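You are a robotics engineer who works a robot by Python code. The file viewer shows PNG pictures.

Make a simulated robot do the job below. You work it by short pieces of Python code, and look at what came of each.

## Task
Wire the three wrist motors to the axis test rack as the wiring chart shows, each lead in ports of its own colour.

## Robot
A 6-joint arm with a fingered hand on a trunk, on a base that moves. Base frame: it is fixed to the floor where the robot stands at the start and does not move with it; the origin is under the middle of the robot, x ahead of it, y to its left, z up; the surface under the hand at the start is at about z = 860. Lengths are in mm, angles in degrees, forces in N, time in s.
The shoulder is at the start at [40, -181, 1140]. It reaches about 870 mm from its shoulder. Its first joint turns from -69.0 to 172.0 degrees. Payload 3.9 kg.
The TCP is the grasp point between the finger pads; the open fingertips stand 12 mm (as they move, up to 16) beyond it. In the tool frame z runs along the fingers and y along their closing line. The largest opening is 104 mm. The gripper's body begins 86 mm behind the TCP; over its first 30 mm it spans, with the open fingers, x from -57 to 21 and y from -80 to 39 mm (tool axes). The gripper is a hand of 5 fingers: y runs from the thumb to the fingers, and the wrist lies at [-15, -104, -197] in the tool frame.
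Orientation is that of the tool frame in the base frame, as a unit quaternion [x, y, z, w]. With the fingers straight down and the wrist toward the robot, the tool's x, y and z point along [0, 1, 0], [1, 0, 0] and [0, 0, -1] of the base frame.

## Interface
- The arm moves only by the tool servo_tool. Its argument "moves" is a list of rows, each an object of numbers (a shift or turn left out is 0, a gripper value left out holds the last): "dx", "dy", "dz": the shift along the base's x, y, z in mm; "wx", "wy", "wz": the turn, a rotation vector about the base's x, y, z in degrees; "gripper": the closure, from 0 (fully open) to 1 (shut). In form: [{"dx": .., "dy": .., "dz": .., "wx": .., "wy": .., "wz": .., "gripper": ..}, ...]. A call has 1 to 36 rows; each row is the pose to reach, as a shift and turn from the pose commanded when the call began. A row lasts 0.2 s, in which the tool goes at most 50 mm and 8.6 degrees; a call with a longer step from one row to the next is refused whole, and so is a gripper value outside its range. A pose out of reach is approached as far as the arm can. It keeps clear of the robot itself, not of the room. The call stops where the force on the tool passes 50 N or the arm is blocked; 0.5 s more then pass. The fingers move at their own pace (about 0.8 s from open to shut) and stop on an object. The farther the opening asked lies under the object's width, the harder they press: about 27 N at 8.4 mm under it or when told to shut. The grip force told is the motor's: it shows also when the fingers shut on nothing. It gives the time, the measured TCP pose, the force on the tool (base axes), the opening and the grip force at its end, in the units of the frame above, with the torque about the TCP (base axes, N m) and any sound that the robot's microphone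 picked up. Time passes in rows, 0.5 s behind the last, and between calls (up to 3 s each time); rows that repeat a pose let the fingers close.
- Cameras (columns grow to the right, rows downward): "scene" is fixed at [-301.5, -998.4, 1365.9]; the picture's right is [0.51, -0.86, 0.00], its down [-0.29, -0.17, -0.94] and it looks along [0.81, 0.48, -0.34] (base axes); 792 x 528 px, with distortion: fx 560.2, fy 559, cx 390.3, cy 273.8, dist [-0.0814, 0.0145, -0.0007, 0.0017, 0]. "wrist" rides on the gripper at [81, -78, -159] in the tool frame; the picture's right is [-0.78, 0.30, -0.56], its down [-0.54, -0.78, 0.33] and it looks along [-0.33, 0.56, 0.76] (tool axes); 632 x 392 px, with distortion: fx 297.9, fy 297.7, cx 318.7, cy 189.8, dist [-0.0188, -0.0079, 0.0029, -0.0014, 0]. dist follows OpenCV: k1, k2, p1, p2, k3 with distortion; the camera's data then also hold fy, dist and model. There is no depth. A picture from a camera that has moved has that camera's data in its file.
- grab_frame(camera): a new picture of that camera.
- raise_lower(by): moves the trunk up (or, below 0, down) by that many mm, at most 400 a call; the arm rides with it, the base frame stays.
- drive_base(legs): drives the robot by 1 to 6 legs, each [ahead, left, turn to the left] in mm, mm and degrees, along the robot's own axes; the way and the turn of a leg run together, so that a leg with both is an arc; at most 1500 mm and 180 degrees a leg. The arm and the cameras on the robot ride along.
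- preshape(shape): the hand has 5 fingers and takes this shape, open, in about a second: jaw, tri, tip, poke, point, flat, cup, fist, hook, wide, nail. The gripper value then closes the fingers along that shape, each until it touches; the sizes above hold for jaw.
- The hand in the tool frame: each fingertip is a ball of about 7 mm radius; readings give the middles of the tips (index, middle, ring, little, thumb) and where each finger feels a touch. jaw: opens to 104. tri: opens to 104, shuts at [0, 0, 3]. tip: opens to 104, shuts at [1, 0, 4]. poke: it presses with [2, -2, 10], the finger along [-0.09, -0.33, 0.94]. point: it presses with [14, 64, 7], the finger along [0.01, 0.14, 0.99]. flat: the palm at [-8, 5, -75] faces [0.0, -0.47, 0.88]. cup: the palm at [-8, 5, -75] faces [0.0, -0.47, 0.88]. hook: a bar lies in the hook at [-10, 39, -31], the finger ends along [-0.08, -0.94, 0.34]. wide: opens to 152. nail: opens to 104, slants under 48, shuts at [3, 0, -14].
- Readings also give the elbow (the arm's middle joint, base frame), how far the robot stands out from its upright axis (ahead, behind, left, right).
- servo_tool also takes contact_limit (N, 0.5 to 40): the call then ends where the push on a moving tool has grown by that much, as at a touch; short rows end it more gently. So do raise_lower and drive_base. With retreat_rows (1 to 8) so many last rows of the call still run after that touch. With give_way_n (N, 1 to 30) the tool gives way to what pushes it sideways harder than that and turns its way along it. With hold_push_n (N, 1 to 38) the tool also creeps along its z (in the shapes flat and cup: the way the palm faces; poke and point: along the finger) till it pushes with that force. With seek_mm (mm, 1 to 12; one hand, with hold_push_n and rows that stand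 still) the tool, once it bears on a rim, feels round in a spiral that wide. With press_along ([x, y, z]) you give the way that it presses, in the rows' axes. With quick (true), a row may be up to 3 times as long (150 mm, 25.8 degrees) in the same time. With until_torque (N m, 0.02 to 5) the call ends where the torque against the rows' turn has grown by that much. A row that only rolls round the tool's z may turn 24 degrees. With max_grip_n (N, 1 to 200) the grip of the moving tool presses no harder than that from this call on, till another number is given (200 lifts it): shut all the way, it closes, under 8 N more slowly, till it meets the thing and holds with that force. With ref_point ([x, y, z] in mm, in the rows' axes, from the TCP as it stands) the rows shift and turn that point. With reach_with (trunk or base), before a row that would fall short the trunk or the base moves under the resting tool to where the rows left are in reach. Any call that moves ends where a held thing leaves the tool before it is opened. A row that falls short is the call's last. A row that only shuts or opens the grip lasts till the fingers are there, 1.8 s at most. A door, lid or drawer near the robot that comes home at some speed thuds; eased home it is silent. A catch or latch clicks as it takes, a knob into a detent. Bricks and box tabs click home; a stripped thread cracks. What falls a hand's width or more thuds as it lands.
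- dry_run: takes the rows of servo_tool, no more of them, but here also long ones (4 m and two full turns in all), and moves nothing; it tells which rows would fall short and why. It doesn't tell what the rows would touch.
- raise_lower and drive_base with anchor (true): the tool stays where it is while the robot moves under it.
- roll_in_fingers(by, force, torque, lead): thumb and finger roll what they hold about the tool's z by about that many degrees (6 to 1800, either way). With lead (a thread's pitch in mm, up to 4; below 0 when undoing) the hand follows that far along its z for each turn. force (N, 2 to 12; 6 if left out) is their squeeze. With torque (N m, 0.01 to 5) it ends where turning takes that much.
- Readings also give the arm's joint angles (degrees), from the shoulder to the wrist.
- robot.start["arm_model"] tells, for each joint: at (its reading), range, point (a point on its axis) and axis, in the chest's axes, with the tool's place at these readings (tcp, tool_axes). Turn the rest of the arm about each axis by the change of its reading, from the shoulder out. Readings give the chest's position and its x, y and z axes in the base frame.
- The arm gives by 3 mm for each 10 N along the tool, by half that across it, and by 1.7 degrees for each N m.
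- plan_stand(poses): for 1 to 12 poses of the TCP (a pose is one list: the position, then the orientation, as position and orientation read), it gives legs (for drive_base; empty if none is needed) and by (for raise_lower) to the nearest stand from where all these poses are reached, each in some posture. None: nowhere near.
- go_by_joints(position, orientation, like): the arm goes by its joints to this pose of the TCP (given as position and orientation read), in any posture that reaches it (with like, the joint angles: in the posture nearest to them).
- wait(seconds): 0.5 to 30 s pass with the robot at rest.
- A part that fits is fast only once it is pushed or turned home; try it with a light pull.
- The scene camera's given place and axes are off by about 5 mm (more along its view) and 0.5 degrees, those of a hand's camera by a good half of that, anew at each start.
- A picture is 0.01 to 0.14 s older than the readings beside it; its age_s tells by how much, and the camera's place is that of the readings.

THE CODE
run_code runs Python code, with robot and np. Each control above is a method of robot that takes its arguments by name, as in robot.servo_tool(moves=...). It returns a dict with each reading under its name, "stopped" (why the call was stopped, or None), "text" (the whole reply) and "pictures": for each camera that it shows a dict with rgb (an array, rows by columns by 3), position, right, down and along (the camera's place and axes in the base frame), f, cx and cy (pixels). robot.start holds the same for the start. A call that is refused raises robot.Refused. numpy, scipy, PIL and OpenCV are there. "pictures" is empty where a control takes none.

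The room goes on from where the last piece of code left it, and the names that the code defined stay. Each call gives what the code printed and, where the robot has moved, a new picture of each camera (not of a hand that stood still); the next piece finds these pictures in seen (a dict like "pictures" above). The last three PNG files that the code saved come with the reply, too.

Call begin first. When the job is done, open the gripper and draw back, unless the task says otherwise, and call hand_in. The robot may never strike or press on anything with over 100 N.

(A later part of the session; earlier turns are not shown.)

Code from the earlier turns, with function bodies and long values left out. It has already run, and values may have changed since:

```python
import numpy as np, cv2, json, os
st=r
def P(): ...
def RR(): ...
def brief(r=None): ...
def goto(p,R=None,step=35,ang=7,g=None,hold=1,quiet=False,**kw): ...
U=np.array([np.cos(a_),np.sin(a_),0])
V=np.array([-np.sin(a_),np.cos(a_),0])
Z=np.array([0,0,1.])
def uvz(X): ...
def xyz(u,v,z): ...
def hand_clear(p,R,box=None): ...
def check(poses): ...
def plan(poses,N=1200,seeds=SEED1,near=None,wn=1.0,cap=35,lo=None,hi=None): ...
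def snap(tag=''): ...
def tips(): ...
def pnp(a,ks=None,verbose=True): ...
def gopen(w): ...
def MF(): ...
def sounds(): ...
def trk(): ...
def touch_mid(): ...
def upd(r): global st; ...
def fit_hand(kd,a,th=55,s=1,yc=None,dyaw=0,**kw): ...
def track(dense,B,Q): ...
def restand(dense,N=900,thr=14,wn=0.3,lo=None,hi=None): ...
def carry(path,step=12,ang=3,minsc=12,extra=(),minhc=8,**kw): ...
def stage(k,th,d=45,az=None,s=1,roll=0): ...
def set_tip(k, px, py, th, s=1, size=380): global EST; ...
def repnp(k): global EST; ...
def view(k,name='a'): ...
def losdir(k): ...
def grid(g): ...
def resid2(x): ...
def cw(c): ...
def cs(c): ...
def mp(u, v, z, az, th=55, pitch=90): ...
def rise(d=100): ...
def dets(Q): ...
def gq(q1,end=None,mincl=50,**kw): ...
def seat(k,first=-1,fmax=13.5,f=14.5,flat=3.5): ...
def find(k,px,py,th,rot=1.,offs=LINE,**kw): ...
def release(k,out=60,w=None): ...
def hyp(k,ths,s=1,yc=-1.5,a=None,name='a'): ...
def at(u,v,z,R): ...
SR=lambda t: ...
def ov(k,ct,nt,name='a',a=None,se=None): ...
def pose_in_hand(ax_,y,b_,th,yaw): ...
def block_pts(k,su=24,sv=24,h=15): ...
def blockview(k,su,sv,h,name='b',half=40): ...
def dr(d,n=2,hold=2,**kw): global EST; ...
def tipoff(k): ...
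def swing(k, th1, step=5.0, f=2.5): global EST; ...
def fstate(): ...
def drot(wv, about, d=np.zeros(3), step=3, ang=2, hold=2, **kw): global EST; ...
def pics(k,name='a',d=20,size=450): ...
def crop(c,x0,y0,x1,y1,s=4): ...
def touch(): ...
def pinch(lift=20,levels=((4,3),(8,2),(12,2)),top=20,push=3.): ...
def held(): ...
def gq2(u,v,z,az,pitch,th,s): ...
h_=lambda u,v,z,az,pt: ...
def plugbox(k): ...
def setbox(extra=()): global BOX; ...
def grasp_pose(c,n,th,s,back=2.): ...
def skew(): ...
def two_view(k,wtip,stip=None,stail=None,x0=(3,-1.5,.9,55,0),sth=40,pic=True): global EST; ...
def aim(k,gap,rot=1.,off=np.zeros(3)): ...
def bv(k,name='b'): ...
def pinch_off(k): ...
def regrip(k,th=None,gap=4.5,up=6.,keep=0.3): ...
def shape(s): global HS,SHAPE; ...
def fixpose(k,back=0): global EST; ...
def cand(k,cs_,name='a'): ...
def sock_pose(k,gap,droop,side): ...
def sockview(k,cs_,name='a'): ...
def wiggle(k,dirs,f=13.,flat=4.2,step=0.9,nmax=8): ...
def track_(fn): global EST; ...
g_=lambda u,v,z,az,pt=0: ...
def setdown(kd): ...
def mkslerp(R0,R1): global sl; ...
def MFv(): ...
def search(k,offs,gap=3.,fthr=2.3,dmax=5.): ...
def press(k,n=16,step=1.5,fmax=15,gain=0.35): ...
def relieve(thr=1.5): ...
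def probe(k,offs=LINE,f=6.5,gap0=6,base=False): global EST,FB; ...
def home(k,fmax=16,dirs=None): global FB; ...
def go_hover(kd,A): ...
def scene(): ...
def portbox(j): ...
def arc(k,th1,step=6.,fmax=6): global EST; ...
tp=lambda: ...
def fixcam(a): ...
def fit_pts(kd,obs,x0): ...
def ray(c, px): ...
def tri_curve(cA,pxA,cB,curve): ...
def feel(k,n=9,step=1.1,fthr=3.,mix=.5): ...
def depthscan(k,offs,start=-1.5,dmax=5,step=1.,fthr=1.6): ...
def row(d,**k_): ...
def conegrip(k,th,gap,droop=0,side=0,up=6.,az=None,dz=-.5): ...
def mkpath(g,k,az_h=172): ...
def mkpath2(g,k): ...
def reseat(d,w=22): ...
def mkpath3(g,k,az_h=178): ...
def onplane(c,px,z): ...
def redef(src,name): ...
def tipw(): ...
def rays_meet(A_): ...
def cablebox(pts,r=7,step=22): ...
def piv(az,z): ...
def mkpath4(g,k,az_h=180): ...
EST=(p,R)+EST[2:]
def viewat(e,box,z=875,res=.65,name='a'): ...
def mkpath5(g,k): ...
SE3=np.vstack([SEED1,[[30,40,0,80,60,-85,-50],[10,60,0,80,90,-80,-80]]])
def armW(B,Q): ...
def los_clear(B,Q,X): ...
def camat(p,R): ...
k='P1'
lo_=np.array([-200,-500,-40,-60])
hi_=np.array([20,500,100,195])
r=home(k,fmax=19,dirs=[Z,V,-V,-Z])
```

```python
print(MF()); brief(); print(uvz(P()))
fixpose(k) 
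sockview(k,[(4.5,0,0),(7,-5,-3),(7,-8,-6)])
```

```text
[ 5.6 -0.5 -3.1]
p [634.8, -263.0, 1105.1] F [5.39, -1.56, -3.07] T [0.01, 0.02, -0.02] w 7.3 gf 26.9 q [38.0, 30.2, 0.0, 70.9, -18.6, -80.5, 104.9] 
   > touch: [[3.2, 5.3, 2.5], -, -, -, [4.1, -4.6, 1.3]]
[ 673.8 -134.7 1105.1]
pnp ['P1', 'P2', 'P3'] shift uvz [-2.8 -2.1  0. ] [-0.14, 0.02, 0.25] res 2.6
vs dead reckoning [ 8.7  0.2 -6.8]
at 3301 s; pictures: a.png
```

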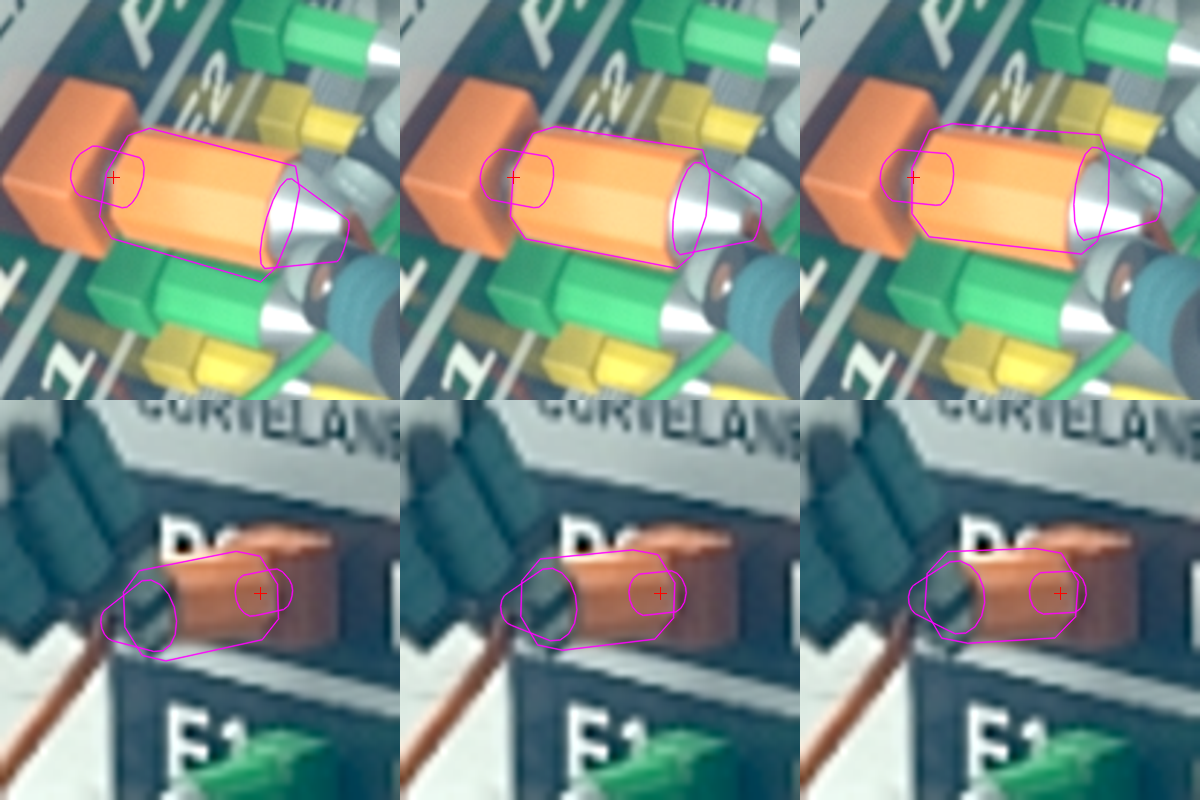

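```python
dr(4*U-3*Z); print(MF(), uvz(P()))
dr(1.0*U-1.5*Z+1.5*V); print(MF(), uvz(P()))
upd(robot.servo_tool(moves=[{'gripper':gopen(30)}]*3)); print(MF(), sounds()); brief()
sockview(k,[(4.5,0,0),(5.5,-3,0),(5.5,3,0)])
```

```text
[-0.8  1.2 -0.6] [ 673.7 -134.9 1106.3]
[-4.2  0.6 -0.1] [ 674.  -134.8 1104.3]
[-1.3  0.1 -0.2] []
p [636.3, -263.4, 1104.0] F [-1.27, 0.36, -0.17] T [-0.03, 0.0, -0.01] w 28.5 gf 0.1 q [38.8, 29.7, 0.0, 68.9, -19.3, -79.4, 105.0]
at 3304 s; pictures: scene, wrist, a.png
```

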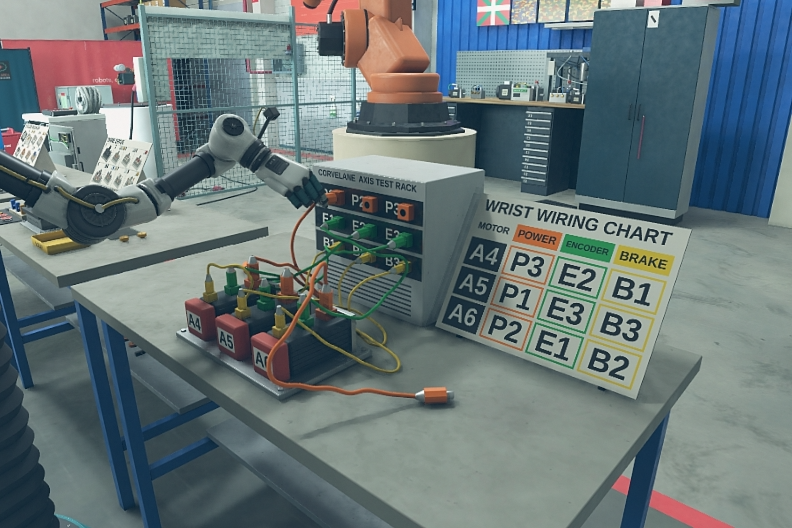

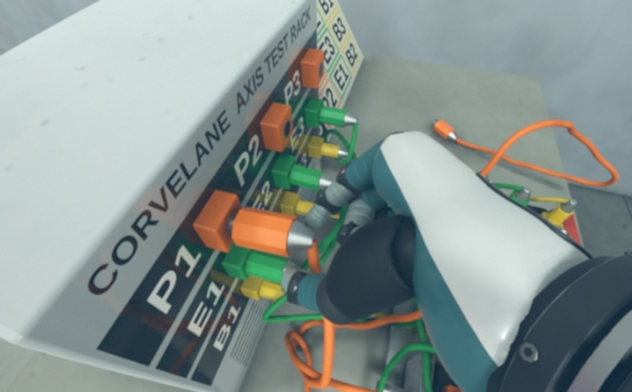

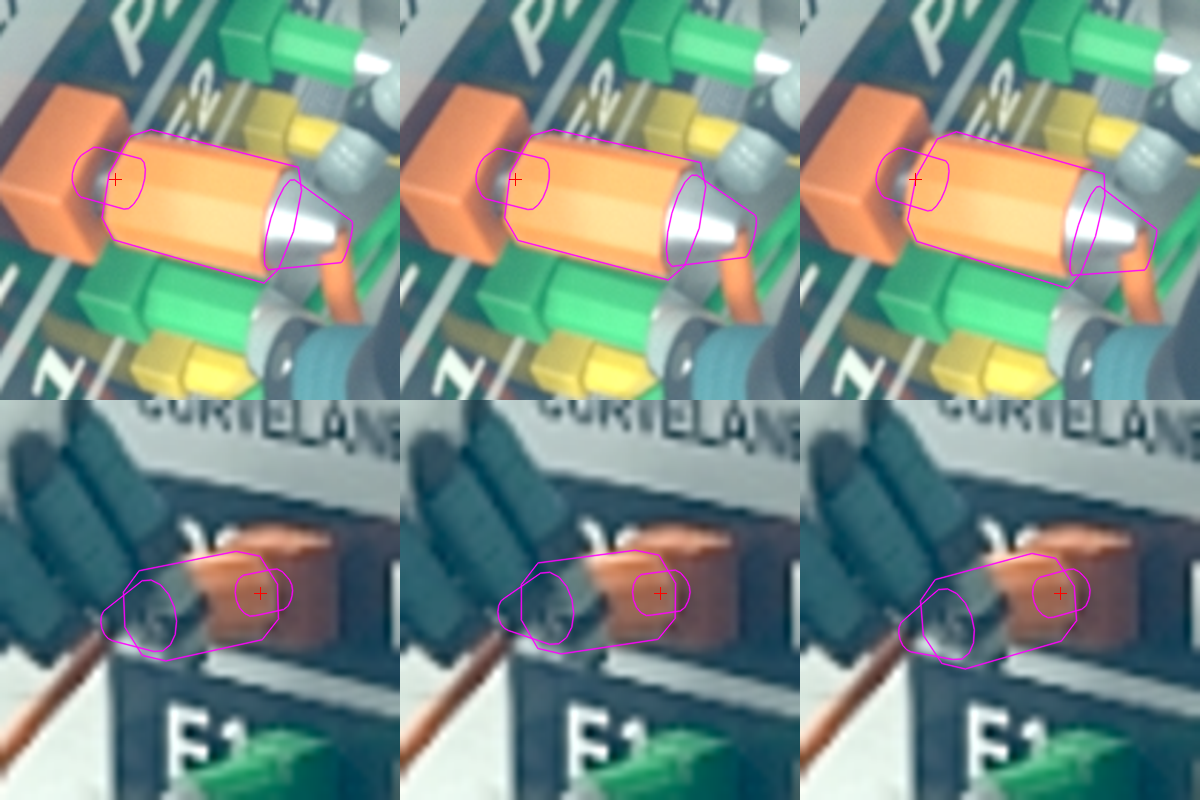

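```python
import dis
c=conegrip.__code__; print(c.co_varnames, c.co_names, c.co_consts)
c=home.__code__; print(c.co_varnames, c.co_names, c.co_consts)
c=press.__code__; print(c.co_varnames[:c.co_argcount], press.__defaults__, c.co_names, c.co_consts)
c=drot.__code__; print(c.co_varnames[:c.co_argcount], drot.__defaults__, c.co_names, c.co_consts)
c=dr.__code__; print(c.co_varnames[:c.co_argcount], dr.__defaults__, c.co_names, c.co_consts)
c=MF.__code__; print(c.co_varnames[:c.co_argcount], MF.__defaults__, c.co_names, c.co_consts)
c=release.__code__; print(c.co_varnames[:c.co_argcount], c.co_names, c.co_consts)
c=row.__code__; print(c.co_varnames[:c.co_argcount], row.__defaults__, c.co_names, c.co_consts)
print(st['text'])
```

```text
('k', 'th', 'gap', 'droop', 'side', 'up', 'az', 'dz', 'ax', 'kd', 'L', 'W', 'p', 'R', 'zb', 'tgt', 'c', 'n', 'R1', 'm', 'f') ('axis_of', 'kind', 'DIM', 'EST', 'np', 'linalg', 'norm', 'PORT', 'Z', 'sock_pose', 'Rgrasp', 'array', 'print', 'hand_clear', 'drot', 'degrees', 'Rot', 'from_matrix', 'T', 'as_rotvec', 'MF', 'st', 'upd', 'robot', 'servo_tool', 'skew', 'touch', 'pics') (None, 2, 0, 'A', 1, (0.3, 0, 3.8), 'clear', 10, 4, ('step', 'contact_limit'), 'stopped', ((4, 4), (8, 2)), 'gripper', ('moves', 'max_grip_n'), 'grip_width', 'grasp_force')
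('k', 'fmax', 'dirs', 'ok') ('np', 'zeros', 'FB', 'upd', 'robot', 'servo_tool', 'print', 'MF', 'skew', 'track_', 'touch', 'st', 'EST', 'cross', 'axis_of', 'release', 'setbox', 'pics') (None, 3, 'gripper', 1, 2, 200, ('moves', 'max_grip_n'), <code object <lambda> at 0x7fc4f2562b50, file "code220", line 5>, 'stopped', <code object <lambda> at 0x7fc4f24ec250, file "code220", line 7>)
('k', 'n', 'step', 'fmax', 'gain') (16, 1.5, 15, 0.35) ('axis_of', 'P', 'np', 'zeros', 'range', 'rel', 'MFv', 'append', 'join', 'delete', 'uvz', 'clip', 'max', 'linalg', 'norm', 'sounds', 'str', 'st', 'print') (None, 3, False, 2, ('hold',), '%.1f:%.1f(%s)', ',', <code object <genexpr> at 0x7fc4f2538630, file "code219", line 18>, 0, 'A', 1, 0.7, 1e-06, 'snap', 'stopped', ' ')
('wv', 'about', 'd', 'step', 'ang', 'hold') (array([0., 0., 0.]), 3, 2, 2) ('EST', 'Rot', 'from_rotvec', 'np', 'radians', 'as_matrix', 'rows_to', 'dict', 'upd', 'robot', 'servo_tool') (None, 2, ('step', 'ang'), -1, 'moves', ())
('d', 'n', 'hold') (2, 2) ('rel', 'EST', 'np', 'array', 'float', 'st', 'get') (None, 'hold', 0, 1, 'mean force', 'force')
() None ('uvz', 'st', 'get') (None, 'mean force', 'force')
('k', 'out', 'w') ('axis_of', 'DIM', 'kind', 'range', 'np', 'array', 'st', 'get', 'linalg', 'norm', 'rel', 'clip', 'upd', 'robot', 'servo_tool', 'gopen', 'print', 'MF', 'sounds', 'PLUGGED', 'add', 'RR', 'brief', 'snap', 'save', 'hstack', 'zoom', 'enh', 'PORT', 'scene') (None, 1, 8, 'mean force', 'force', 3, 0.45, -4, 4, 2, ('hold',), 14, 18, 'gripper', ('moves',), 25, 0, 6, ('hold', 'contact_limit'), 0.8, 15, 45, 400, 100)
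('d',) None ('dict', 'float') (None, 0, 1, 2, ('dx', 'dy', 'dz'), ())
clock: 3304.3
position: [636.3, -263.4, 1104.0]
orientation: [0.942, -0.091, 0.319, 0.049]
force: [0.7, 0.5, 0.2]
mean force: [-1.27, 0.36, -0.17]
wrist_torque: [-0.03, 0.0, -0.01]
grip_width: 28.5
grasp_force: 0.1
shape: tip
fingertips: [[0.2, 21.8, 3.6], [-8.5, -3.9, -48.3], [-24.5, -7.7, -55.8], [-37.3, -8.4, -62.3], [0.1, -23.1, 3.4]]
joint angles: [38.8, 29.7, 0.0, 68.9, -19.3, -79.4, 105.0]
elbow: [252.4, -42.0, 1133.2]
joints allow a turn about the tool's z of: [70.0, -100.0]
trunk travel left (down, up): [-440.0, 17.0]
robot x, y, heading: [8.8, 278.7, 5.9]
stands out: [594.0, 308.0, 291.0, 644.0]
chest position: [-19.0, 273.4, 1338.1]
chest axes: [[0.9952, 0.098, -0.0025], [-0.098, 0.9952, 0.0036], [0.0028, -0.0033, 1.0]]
at 3304 s; pictures: none, as the robot has not moved
```

```python
def bpress(k,fmax=19,n=22,step=0.9,gw=0.35,sgn=1,v0=0.0):
    # rack ports only: push along +U, null side forces, yaw the hand so that both tips carry
    for i in range(n):
        F=MF(); T=uvz(np.array(st['wrist_torque']))*1000
        Fa=-F[0]
        rv=(T[2]-3*F[1])/max(Fa,5)-v0
        w=float(np.clip(rv*gw,-2.5,2.5)) if Fa>3 and abs(rv)>2.5 else 0.
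        adv=step if Fa<fmax-1 else 0.
        if abs(rv)>7 and Fa>8: adv*=0.3
        d=adv*U+np.clip(0.3*F[1],-0.8,0.8)*V+np.clip(0.3*F[2],-0.8,0.8)*Z
        m=dict(dx=float(d[0]),dy=float(d[1]),dz=float(d[2]),wz=w)
        upd(robot.servo_tool(moves=[m,m,m]))
        print('%d u%.1f F%s rv%.1f w%.1f'%(i,uvz(P())[0],MF(),rv,w), skew()[0] if isinstance(skew(),tuple) else skew(), sounds())
        if 'snap' in str(sounds()) or 'snap' in st['text']: return True
        if st['stopped']: print(st['stopped']); return False
        if Fa>=fmax-1 and abs(rv)<3: return False
    return False
fixpose(k)
conegrip(k,52,4.0,0,0,up=6,dz=-1.8); brief(); print(uvz(P()))
```

```text
pnp ['P1', 'P2', 'P3'] shift uvz [-0.3 -5.9 -3.4] [0.17, 0.03, 0.15] res 2.2
vs dead reckoning [-0.9 -5.4  0. ]
clear (np.float64(38.876937614329805), 4)
[ 0.1 -0.2 -0.5] None
4 14.9 3.2 [-0.8 -0.4  0.2] [-0.1 28.1  0.3] [-0.2  7.   3.6] ['touch: [[2.3, 16.4, 5.4], -, -, -, [0.8, -2.1, 4.0]]']
8 12.9 3.5 [-0.8 -0.4  0.2] [-0.1 28.1  0.3] [-0.2  7.   3.6] ['touch: [[1.4, 16.0, 5.0], -, -, -, [1.3, -2.0, 5.7]]']
p [639.6, -254.8, 1110.2] F [-0.83, -0.2, 0.16] T [0.04, -0.02, 0.0] w 12.9 gf 3.5 q [40.0, 29.3, 0.0, 69.5, -18.1, -80.7, 105.2] 
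   > touch: [[1.4, 16.0, 5.0], -, -, -, [1.3, -2.0, 5.7]]
[ 676.9 -125.7 1110.2]
at 3308 s; pictures: scene, wrist, a.png
```

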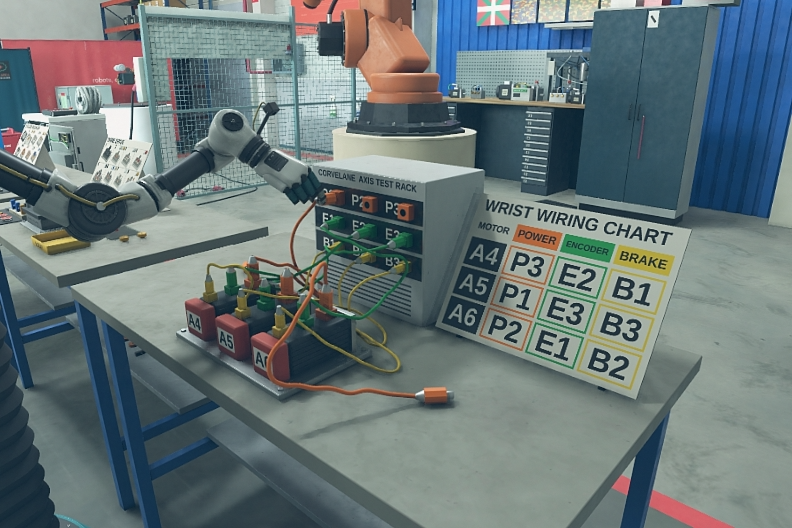

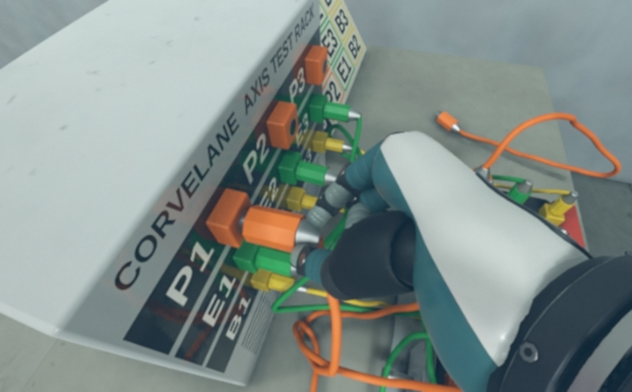

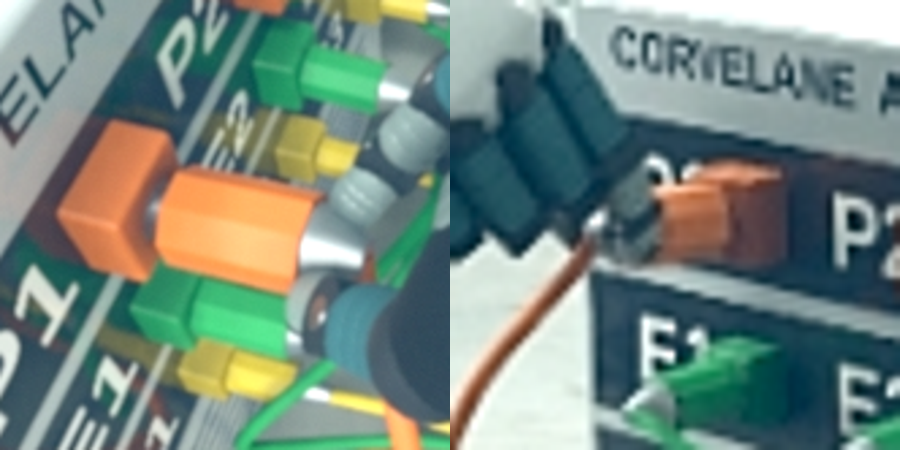

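```python
EST=(P()+xyz(-2,-1,-0.3),RR(),EST[2],EST[3])
reseat(-7*V-3.3*Z,w=30); brief(); print(uvz(P())); pics(k) if pics.__code__.co_argcount else pics()
```

```text
4 7.3 3.3 [-0.9 -0.1 -0. ] [-0.5 25.3  1. ] [ 0.4 -0.3  4. ] ['touch: [[2.9, 8.7, 4.8], -, -, -, [2.8, -7.9, 2.4]]']
8 7.3 8.2 [-2.2 -0.7 -0.1] [ 2.2 23.9  1.5] [-0.1 -0.8  3.8] ['touch: [[2.8, 7.9, 3.8], -, -, -, [2.7, -7.9, 3.0]]']
p [637.8, -263.6, 1108.0] F [-2.28, -0.3, -0.09] T [0.0, -0.01, -0.02] w 7.3 gf 8.2 q [39.5, 30.1, 0.0, 68.9, -17.4, -79.9, 105.4] 
   > touch: [[2.8, 7.9, 3.8], -, -, -, [2.7, -7.9, 3.0]]
[ 676.9 -134.7 1108. ]
at 3312 s; pictures: scene, wrist, a.png
```

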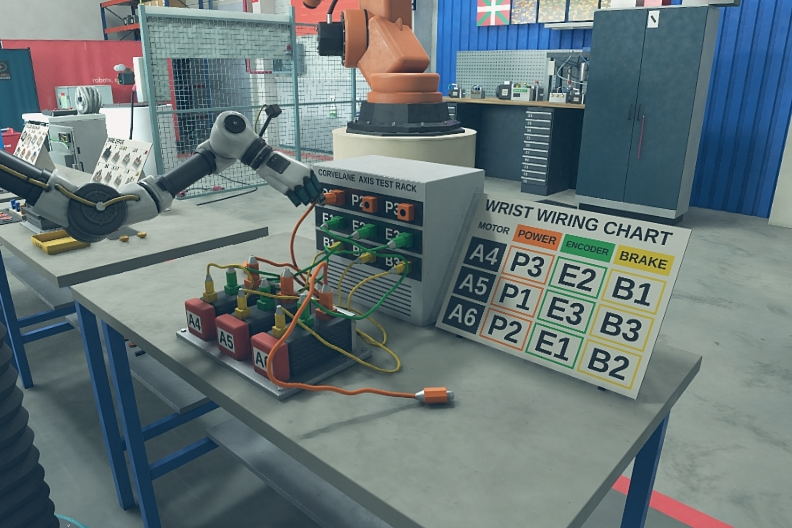

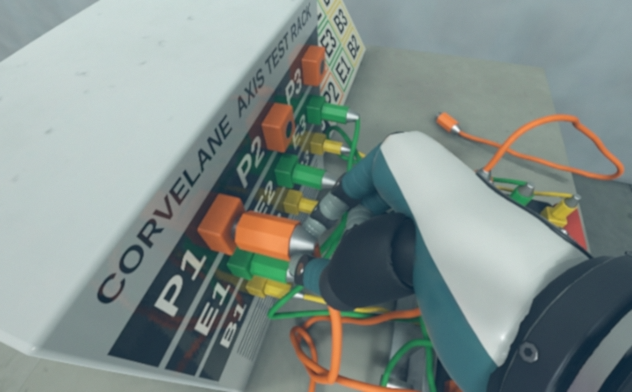

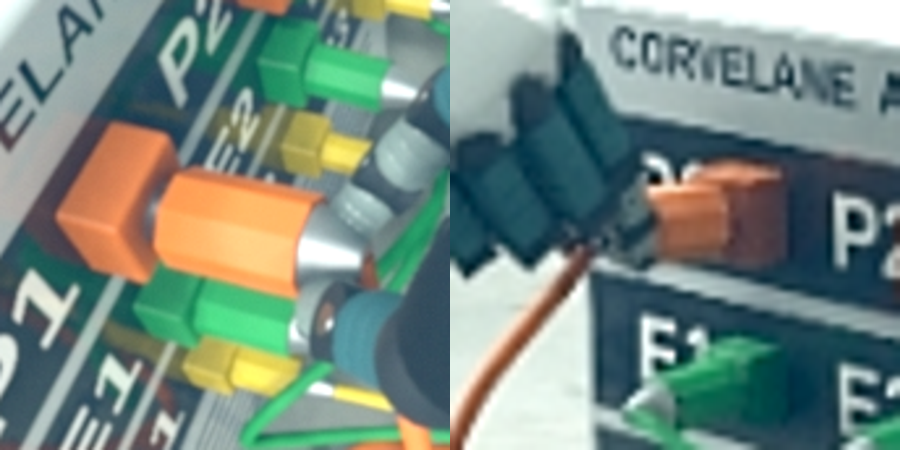

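```python
upd(robot.servo_tool(moves=[{'gripper':1}]*2,max_grip_n=18)); print(MF(),skew(),touch())
res=[]
track_(lambda:res.append(bpress(k,fmax=20))); print(res); brief(); pics(k)
```

```text
[-3.4 -0.5  0.1] (array([ 2.3, 21.5,  0.6]), array([ 1. , -0.1,  3.8])) ['touch: [[4.4, 7.5, 4.0], -, -, -, [1.8, -6.8, 2.9]]']
0 u676.0 F[-5.5 -0.6  0.3] rv-27.7 w-2.5 [ 4.6 20.9  2.2] []
1 u676.2 F[-7.   0.4 -0.2] rv-10.6 w-2.5 [ 3.8 20.3  2.4] []
2 u676.7 F[-8.8 -0.3  0.1] rv-8.8 w-2.5 [ 3.8 20.3  2.4] []
3 u678.6 F[-7.6  1.1  0.3] rv-7.9 w-2.5 [ 5.  20.9  1.7] []
4 u678.9 F[-7.9  0.3  0.1] rv-7.0 w-2.4 [ 6.4 19.6  2.4] []
5 u679.3 F[-9.4 -0.   0.5] rv-1.4 w0.0 [ 6.4 19.6  2.4] []
6 u679.7 F[-10.1  -0.1   0.3] rv-6.4 w-2.2 [ 7.4 20.   3.2] []
7 u680.0 F[-10.9   0.2   0.3] rv-3.0 w-1.0 [ 7.4 20.   3.2] []
8 u680.5 F[-11.6   0.4  -0. ] rv-5.6 w-1.9 [ 7.1 19.3  2.4] []
9 u680.4 F[-12.3   0.9   0.3] rv-4.4 w-1.5 [ 7.1 19.3  2.4] []
10 u680.8 F[-12.2  -0.2  -0.2] rv-5.1 w-1.8 [ 8.7 18.7  3. ] []
11 u681.9 F[-14.4  -0.6  -0.1] rv-6.5 w-2.3 [ 9.9 19.   5.9] []
12 u682.4 F[-14.    0.3   0.3] rv-4.0 w-1.4 [ 8.9 17.   4.3] []
13 u682.2 F[-15.9   0.4   0.5] rv-5.1 w-1.8 [ 8.9 17.   4.3] []
14 u682.7 F[-16.5   0.4   0.6] rv-2.6 w-0.9 [10.1 18.3  3.7] []
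15 u683.7 F[-17.7  -0.2  -0.3] rv-4.3 w-1.5 [11.8 17.   6.1] []
16 u684.3 F[-19.4   0.2   0.1] rv-1.7 w0.0 [11.8 17.   6.1] []
17 u684.6 F[-18.8  -0.3  -0.2] rv-3.6 w-1.3 [12.6 15.9  5.1] []
18 u685.3 F[-18.7  -0.4  -0.2] rv-7.4 w-2.5 [13.4 14.5  6.2] []
19 u687.4 F[-17.7  -1.5  -0. ] rv-4.2 w-1.5 [14.3 14.3  6.3] []
20 u687.9 F[-17.3  -1.1  -0.3] rv-5.4 w-1.9 [14.3 14.3  6.3] []
21 u687.1 F[-13.6  -1.2  -0.4] rv-7.3 w-2.5 [14.3 14.3  6.3] []
[False]
p [647.7, -266.6, 1106.8] F [-13.55, 1.44, -0.4] T [0.02, 0.04, -0.1] w 5.3 gf 18.0 q [76.0, 19.6, 0.0, 2.6, -47.5, -79.3, 147.4] 
   > touch: [[1.8, 8.7, 3.9], -, -, -, [-7.4, -1.0, 0.6]]
   > out of reach, approached as far as the arm can: row 3 (row 3: joint 3 at its end (1 is at the shoulder); short by 3.0 mm and 1.0 degrees)
at 3328 s; pictures: scene, wrist, a.png
```

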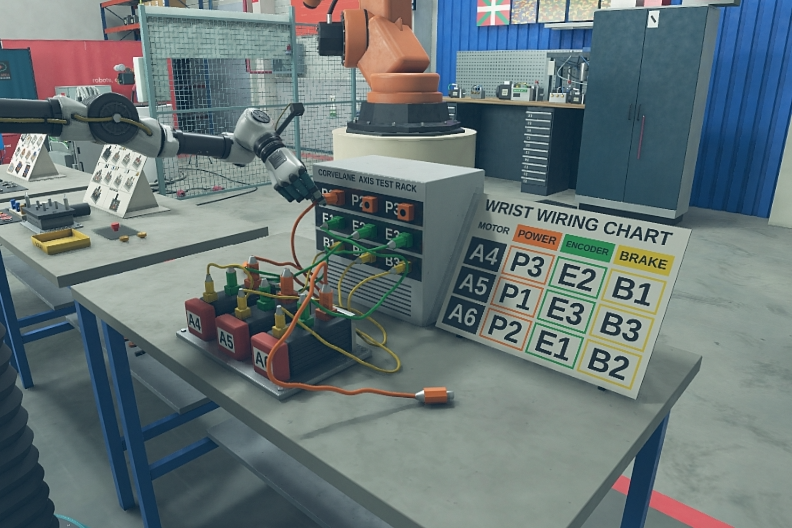

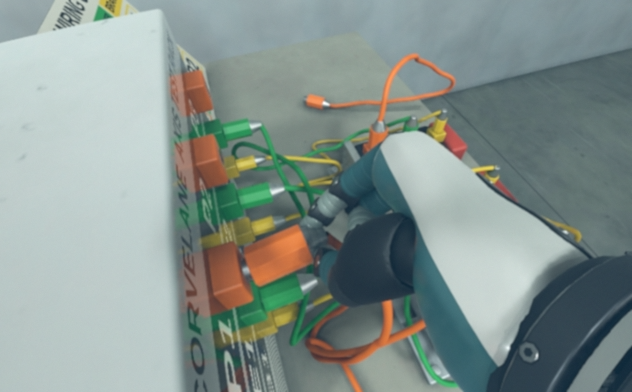

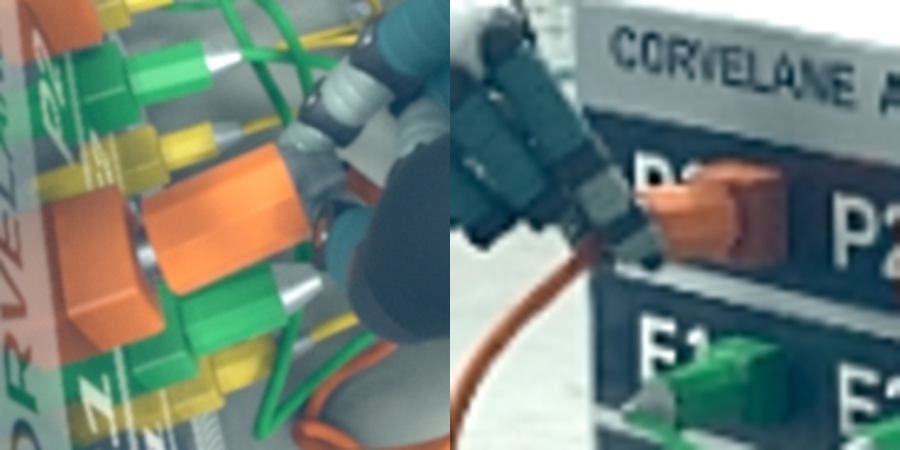

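```python
for i in range(7):
    f=MF(); print(f)
    if f[0]>-2.5: break
    dr(-1.8*U)
upd(robot.servo_tool(moves=[{'gripper':gopen(36)}]*4)); print(MF(), sounds()); brief()
```

```text
[-13.6  -1.2  -0.4]
[-9.5 -1.8 -0.2]
[-7.2 -1.3 -0.4]
[-4.5 -2.3 -0.1]
[-2.5 -1.7 -0.8]
[-1.9 -0.5 -0.4]
[-2.6 -0.4 -1.5] []
p [641.3, -262.9, 1108.7] F [-2.59, 0.08, -1.52] T [-0.01, -0.03, 0.02] w 35.9 gf 0.1 q [65.4, 19.9, 0.0, 23.6, -43.3, -86.8, 140.2]
at 3335 s; pictures: scene, wrist
```

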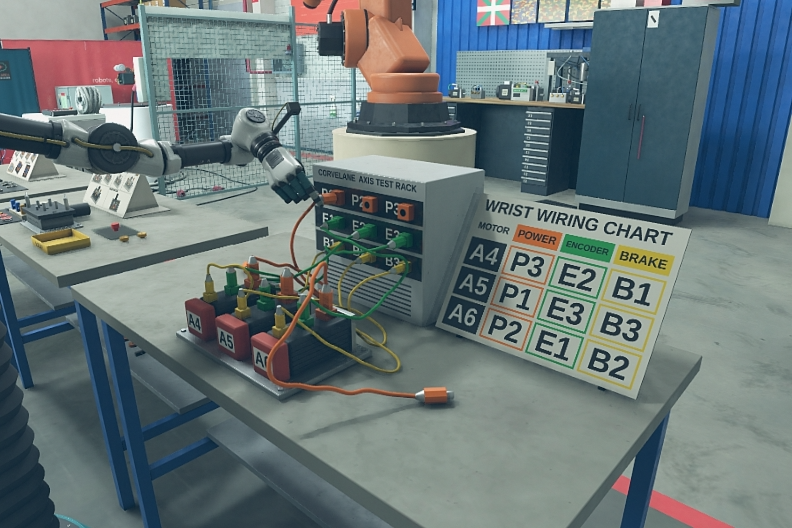

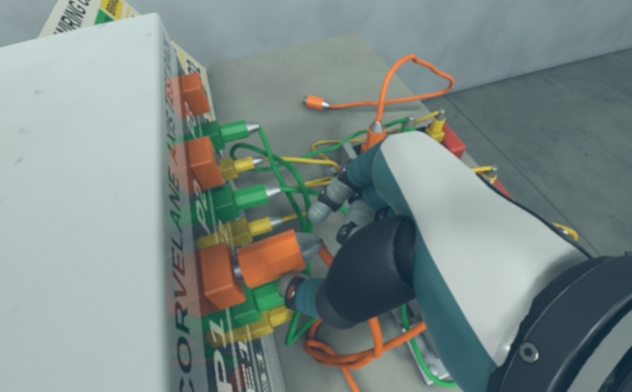

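```python
e=stage(k,45,20); e=(e[0]+18*Z,e[1])
p1=P()-12*U+14*Z
sc=check([(p1,RR()),e])
if sc>0:
    goto(p1,RR()); goto(*e)
brief(); print(uvz(P()))
for th in (15,25,35):
    es=[stage(k,th,25),stage(k,th,-10)]
    print(th,hand_clear(*es[1]), check(es))
    plan(es,N=900,seeds=SE3,wn=0.2,lo=lo_,hi=hi_)
```

```text
path score 19.4 endq [ 33.5  32.9   0.   76.6 -15.4 -78.  111.4] hand clear [34.  0.]
Traceback (most recent call last):
  File "code391", line 4, in <module>
    if sc>0:
       ^^^^
TypeError: '>' not supported between instances of 'tuple' and 'int'
at 3335 s; pictures: none, as the robot has not moved
```

```python
print(sc)
goto(p1,RR()); goto(*e)
brief(); print(uvz(P()))
for th in (15,25,35):
    es=[stage(k,th,25),stage(k,th,-10)]
    print(th,hand_clear(*es[1]), check(es))
    plan(es,N=900,seeds=SE3,wn=0.2,lo=lo_,hi=hi_)
EST=(P()+xyz(-2,-1,-0.3),RR(),EST[2],EST[3])
sockview(k,[(4.5,0,0),(5.5,-3,0),(5.5,3,0)])
```

```text
(np.float64(19.43038524296906), np.float64(34.3847289025936))
p [629.8, -259.2, 1121.9] F [-0.4, 0.8, -0.3] T [0.01, -0.03, 0.02] w 35.8 gf 0.0 q [60.7, 20.5, 0.0, 35.0, -41.6, -92.2, 135.6] 
p [629.7, -262.1, 1129.1] F [0.3, 0.6, -0.3] T [0.01, 0.02, 0.04] w 36.0 gf 0.0 q [34.1, 32.6, 0.0, 77.5, -15.6, -79.1, 110.5] 
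p [629.7, -262.1, 1129.1] F [0.3, 0.6, -0.3] T [0.01, 0.02, 0.04] w 36.0 gf 0.0 q [34.1, 32.6, 0.0, 77.5, -15.6, -79.1, 110.5] 
[ 668.6 -134.8 1129.1]
path score 17.4 endq [ 23.8  31.4   0.   66.2 -41.3 -45.7 154.4] hand clear [31. 11.]
15 (np.float64(31.455913847566052), 11) (np.float64(17.39898893221121), np.float64(31.455913847566052))
stand [  9.7 465.5   1.2  21.8] score 53.5 q0 [ 41.4  42.6   0.   80.   -3.5 -50.8 118.1] q1 [ 50.   36.9   0.   69.4  -7.4 -46.6 113.5]
path score 34.0 endq [ 27.2  31.3   0.   69.3 -29.4 -54.3 136.6] hand clear [35.  0.]
25 (np.float64(35.03657190606295), 0) (np.float64(33.96756837884553), np.float64(35.03657190606295))
stand [-42.7 432.5   8.8  52.5] score 57.5 q0 [ 43.3  44.    0.   72.6  -3.9 -57.4 113. ] q1 [ 53.1  38.6   0.   59.8  -9.2 -51.7 109.2]
path score 36.6 endq [ 32.4  30.9   0.   68.8 -22.4 -63.  122.9] hand clear [33.  4.]
35 (np.float64(33.051717734062954), 4) (np.float64(36.63212090394924), np.float64(33.051717734062954))
stand [ 20.  464.3   5.8 151.8] score 58.4 q0 [ 30.8  44.    0.   72.7  -0.1 -56.6 110.2] q1 [ 41.1  38.6   0.   60.5  -5.  -52.  105.4]
at 3338 s; pictures: scene, wrist, a.png
```

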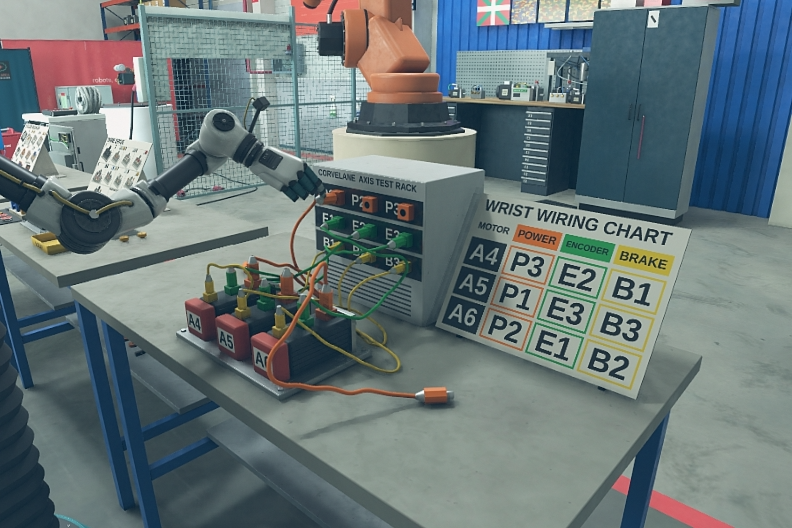

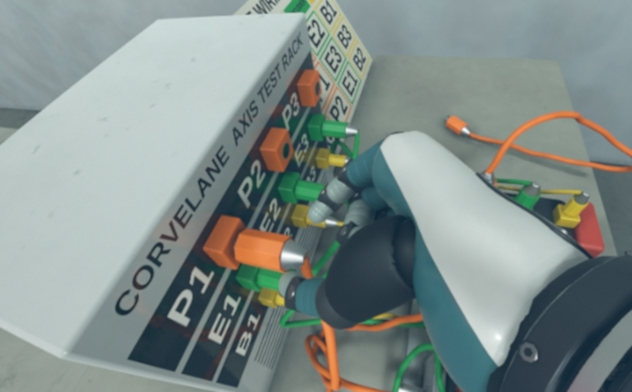

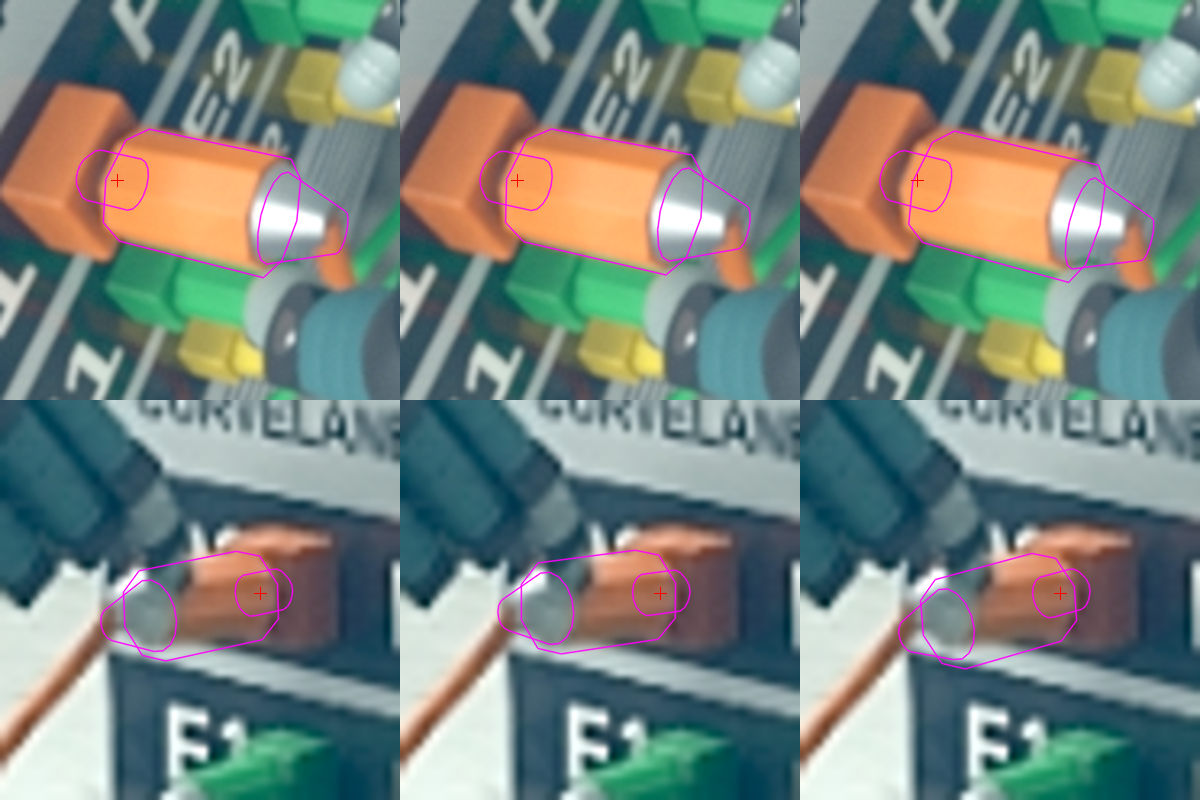

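```python
e=stage(k,25,28); e=(e[0]+10*Z,e[1])
sc=check([e]); 
if sc[0]>10: goto(*e)
upd(robot.wait(seconds=0.5))
a=snap('f'); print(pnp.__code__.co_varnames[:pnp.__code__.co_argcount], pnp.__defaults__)
out=pnp(a,ks=['P2','P3']); print(out if not isinstance(out,tuple) else [type(o) for o in out])
print(uvz(P()))
EST=(P()+xyz(-2,-1,-0.3),RR(),EST[2],EST[3])
sockview(k,[(4,0,0),(4,-3,0),(4,-5,0)])
```

```text
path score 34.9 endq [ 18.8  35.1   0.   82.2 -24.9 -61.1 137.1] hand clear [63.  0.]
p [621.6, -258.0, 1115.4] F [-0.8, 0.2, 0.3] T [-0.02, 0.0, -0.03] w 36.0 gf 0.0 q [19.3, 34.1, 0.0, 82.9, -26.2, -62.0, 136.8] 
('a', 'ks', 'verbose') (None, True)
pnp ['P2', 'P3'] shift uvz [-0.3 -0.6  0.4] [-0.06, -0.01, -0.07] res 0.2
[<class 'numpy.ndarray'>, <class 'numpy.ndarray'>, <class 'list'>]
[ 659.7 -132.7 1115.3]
at 3340 s; pictures: scene, wrist, a.png
```

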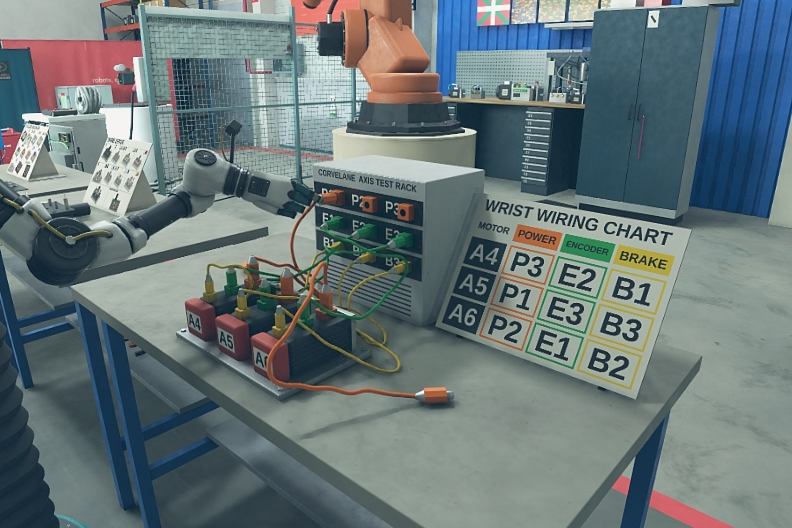

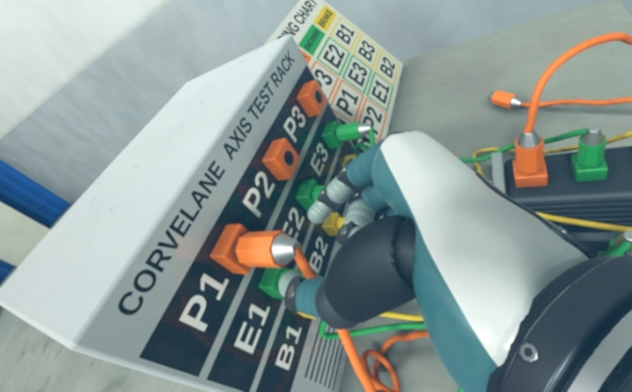

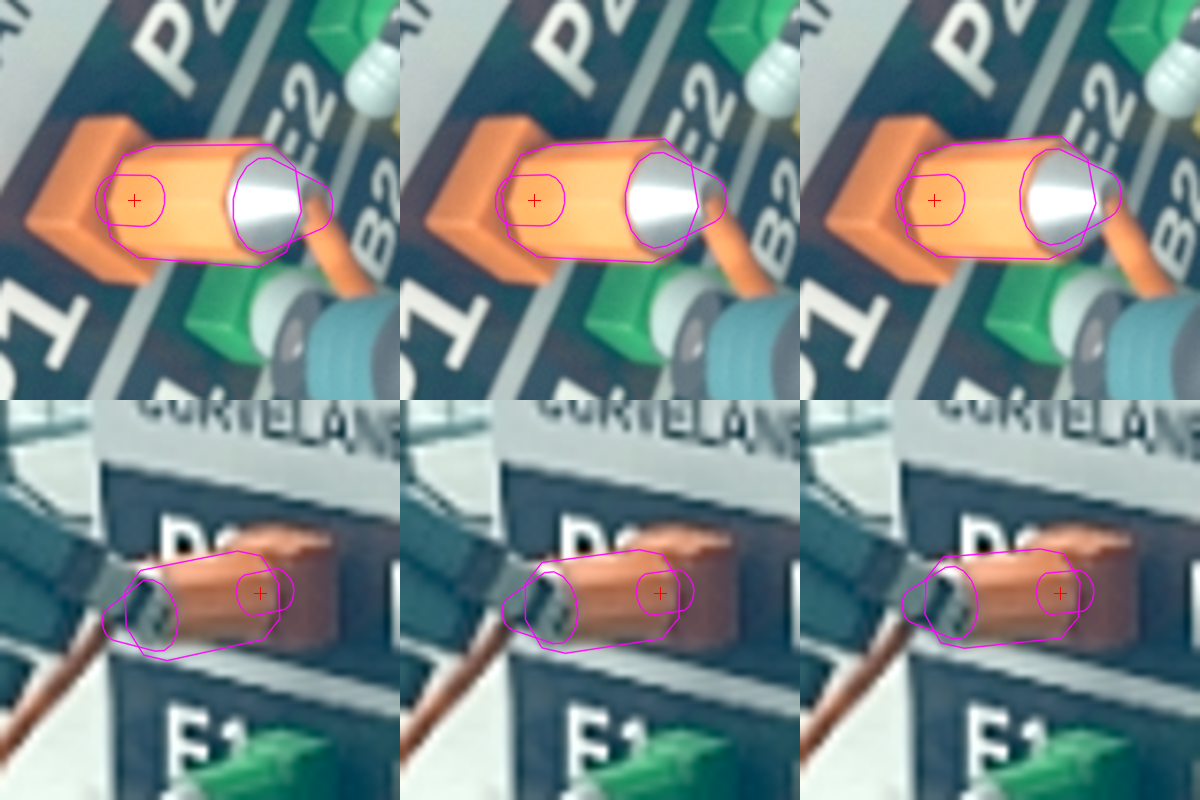

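```python
print(out[0]-P())
EST=(P()+xyz(-1,-0.7,0.2),RR(),EST[2],EST[3])
conegrip(k,25,4.0,-3.5,0,up=6.5,dz=0); brief(); print(uvz(P()))
```

```text
[-0.4 -0.6  0.4]
clear (np.float64(46.017481489391734), 0)
[0.2 0.  0.3] None
4 10.4 4.2 [-0.6 -0.6 -0. ] [ 1.8 26.6  0.6] [ 0.8 -1.1  3.4] ['touch: [[0.8, 7.8, 6.0], -, -, -, [0.6, -8.4, 4.6]]']
8 9.3 8.1 [-1.3 -1.5 -0.1] [ 2.  25.   0.9] [ 0.7 -0.3  3.2] ['touch: [[1.3, 7.7, 6.2], -, -, -, [-0.2, -8.8, 5.1]]']
p [637.9, -262.6, 1110.0] F [-1.53, -1.21, -0.07] T [0.03, 0.03, -0.04] w 9.3 gf 8.1 q [22.7, 32.6, 0.0, 77.6, -27.6, -58.8, 136.1] 
   > touch: [[1.3, 7.7, 6.2], -, -, -, [-0.2, -8.8, 5.1]]
[ 676.8 -133.7 1110. ]
at 3344 s; pictures: scene, wrist, a.png
```

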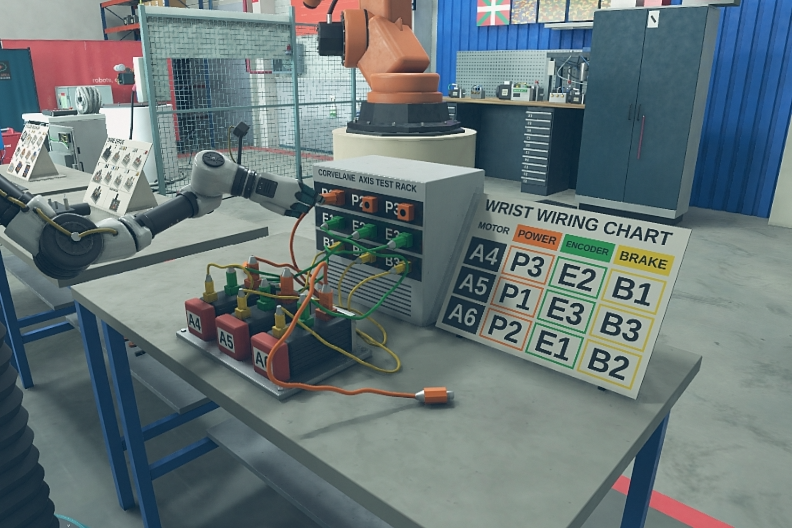

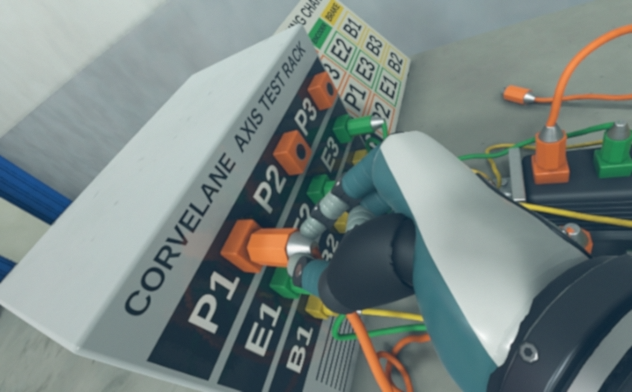

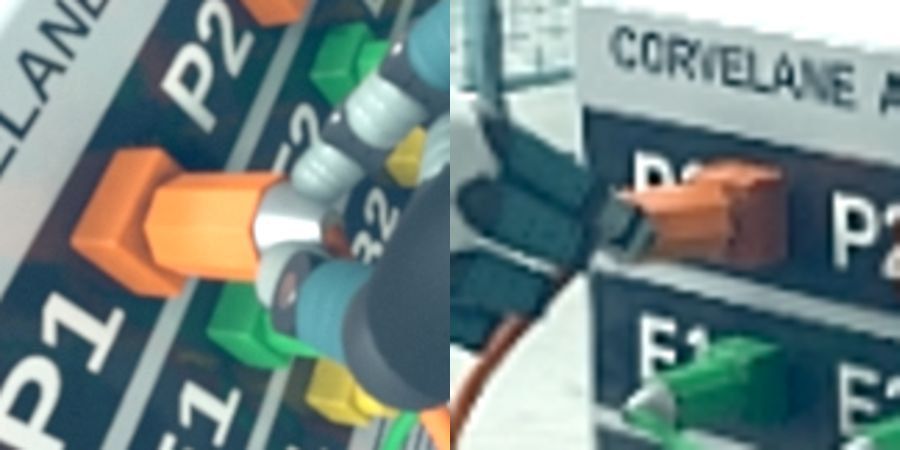

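```python
upd(robot.servo_tool(moves=[{'gripper':1}]*2,max_grip_n=22)); print(MF(),skew(),touch())
dr(-2.5*Z); print(MF(),uvz(P()))
res=[]
track_(lambda:res.append(bpress(k,fmax=22,n=14,step=1.1,gw=0.0))); print(res); brief(); pics(k)
```

```text
[-2.6 -1.4  0.3] (array([ 2.5, 21.7,  1.2]), array([ 0.4, -1. ,  2.9])) ['touch: [[0.0, 8.3, 8.8], -, -, -, [-0.8, -7.0, 5.4]]']
[-3.3 -0.3  1.4] [ 675.8 -132.4 1110.6]
0 u676.0 F[-5.3 -0.4  0.7] rv-7.8 w-0.0 [ 3.3 22.4  1.6] []
1 u676.3 F[-6.3  0.3  0.3] rv2.2 w0.0 [ 3.3 22.4  1.6] []
2 u676.0 F[-7.4 -0.2  0.3] rv-0.1 w0.0 [ 3.3 22.4  1.6] []
3 u677.8 F[-9.4 -0.   0.9] rv-6.7 w-0.0 [ 3.3 22.4  1.6] []
4 u676.8 F[-10.9  -0.5   0.9] rv1.1 w0.0 [ 3.5 22.2  1.7] []
5 u678.0 F[-11.9  -0.3   0.9] rv-3.5 w-0.0 [ 3.  21.9  1.9] []
6 u678.4 F[-13.4  -1.1   0.8] rv-2.5 w0.0 [ 3.  21.9  1.9] []
7 u680.9 F[-10.2  -0.4   1.1] rv-5.7 w-0.0 [ 3.  21.9  1.9] ['heard: snap']
[True]
p [642.0, -263.3, 1112.0] F [-10.05, 1.54, 1.13] T [-0.01, 0.06, -0.03] w 8.2 gf 5.4 q [24.2, 32.3, 0.0, 75.5, -27.7, -57.6, 135.6] 
   > touch: [[-0.5, 7.7, 8.0], -, -, -, [-1.6, -7.1, 5.1]]
   > heard: snap
at 3352 s; pictures: scene, wrist, a.png
```

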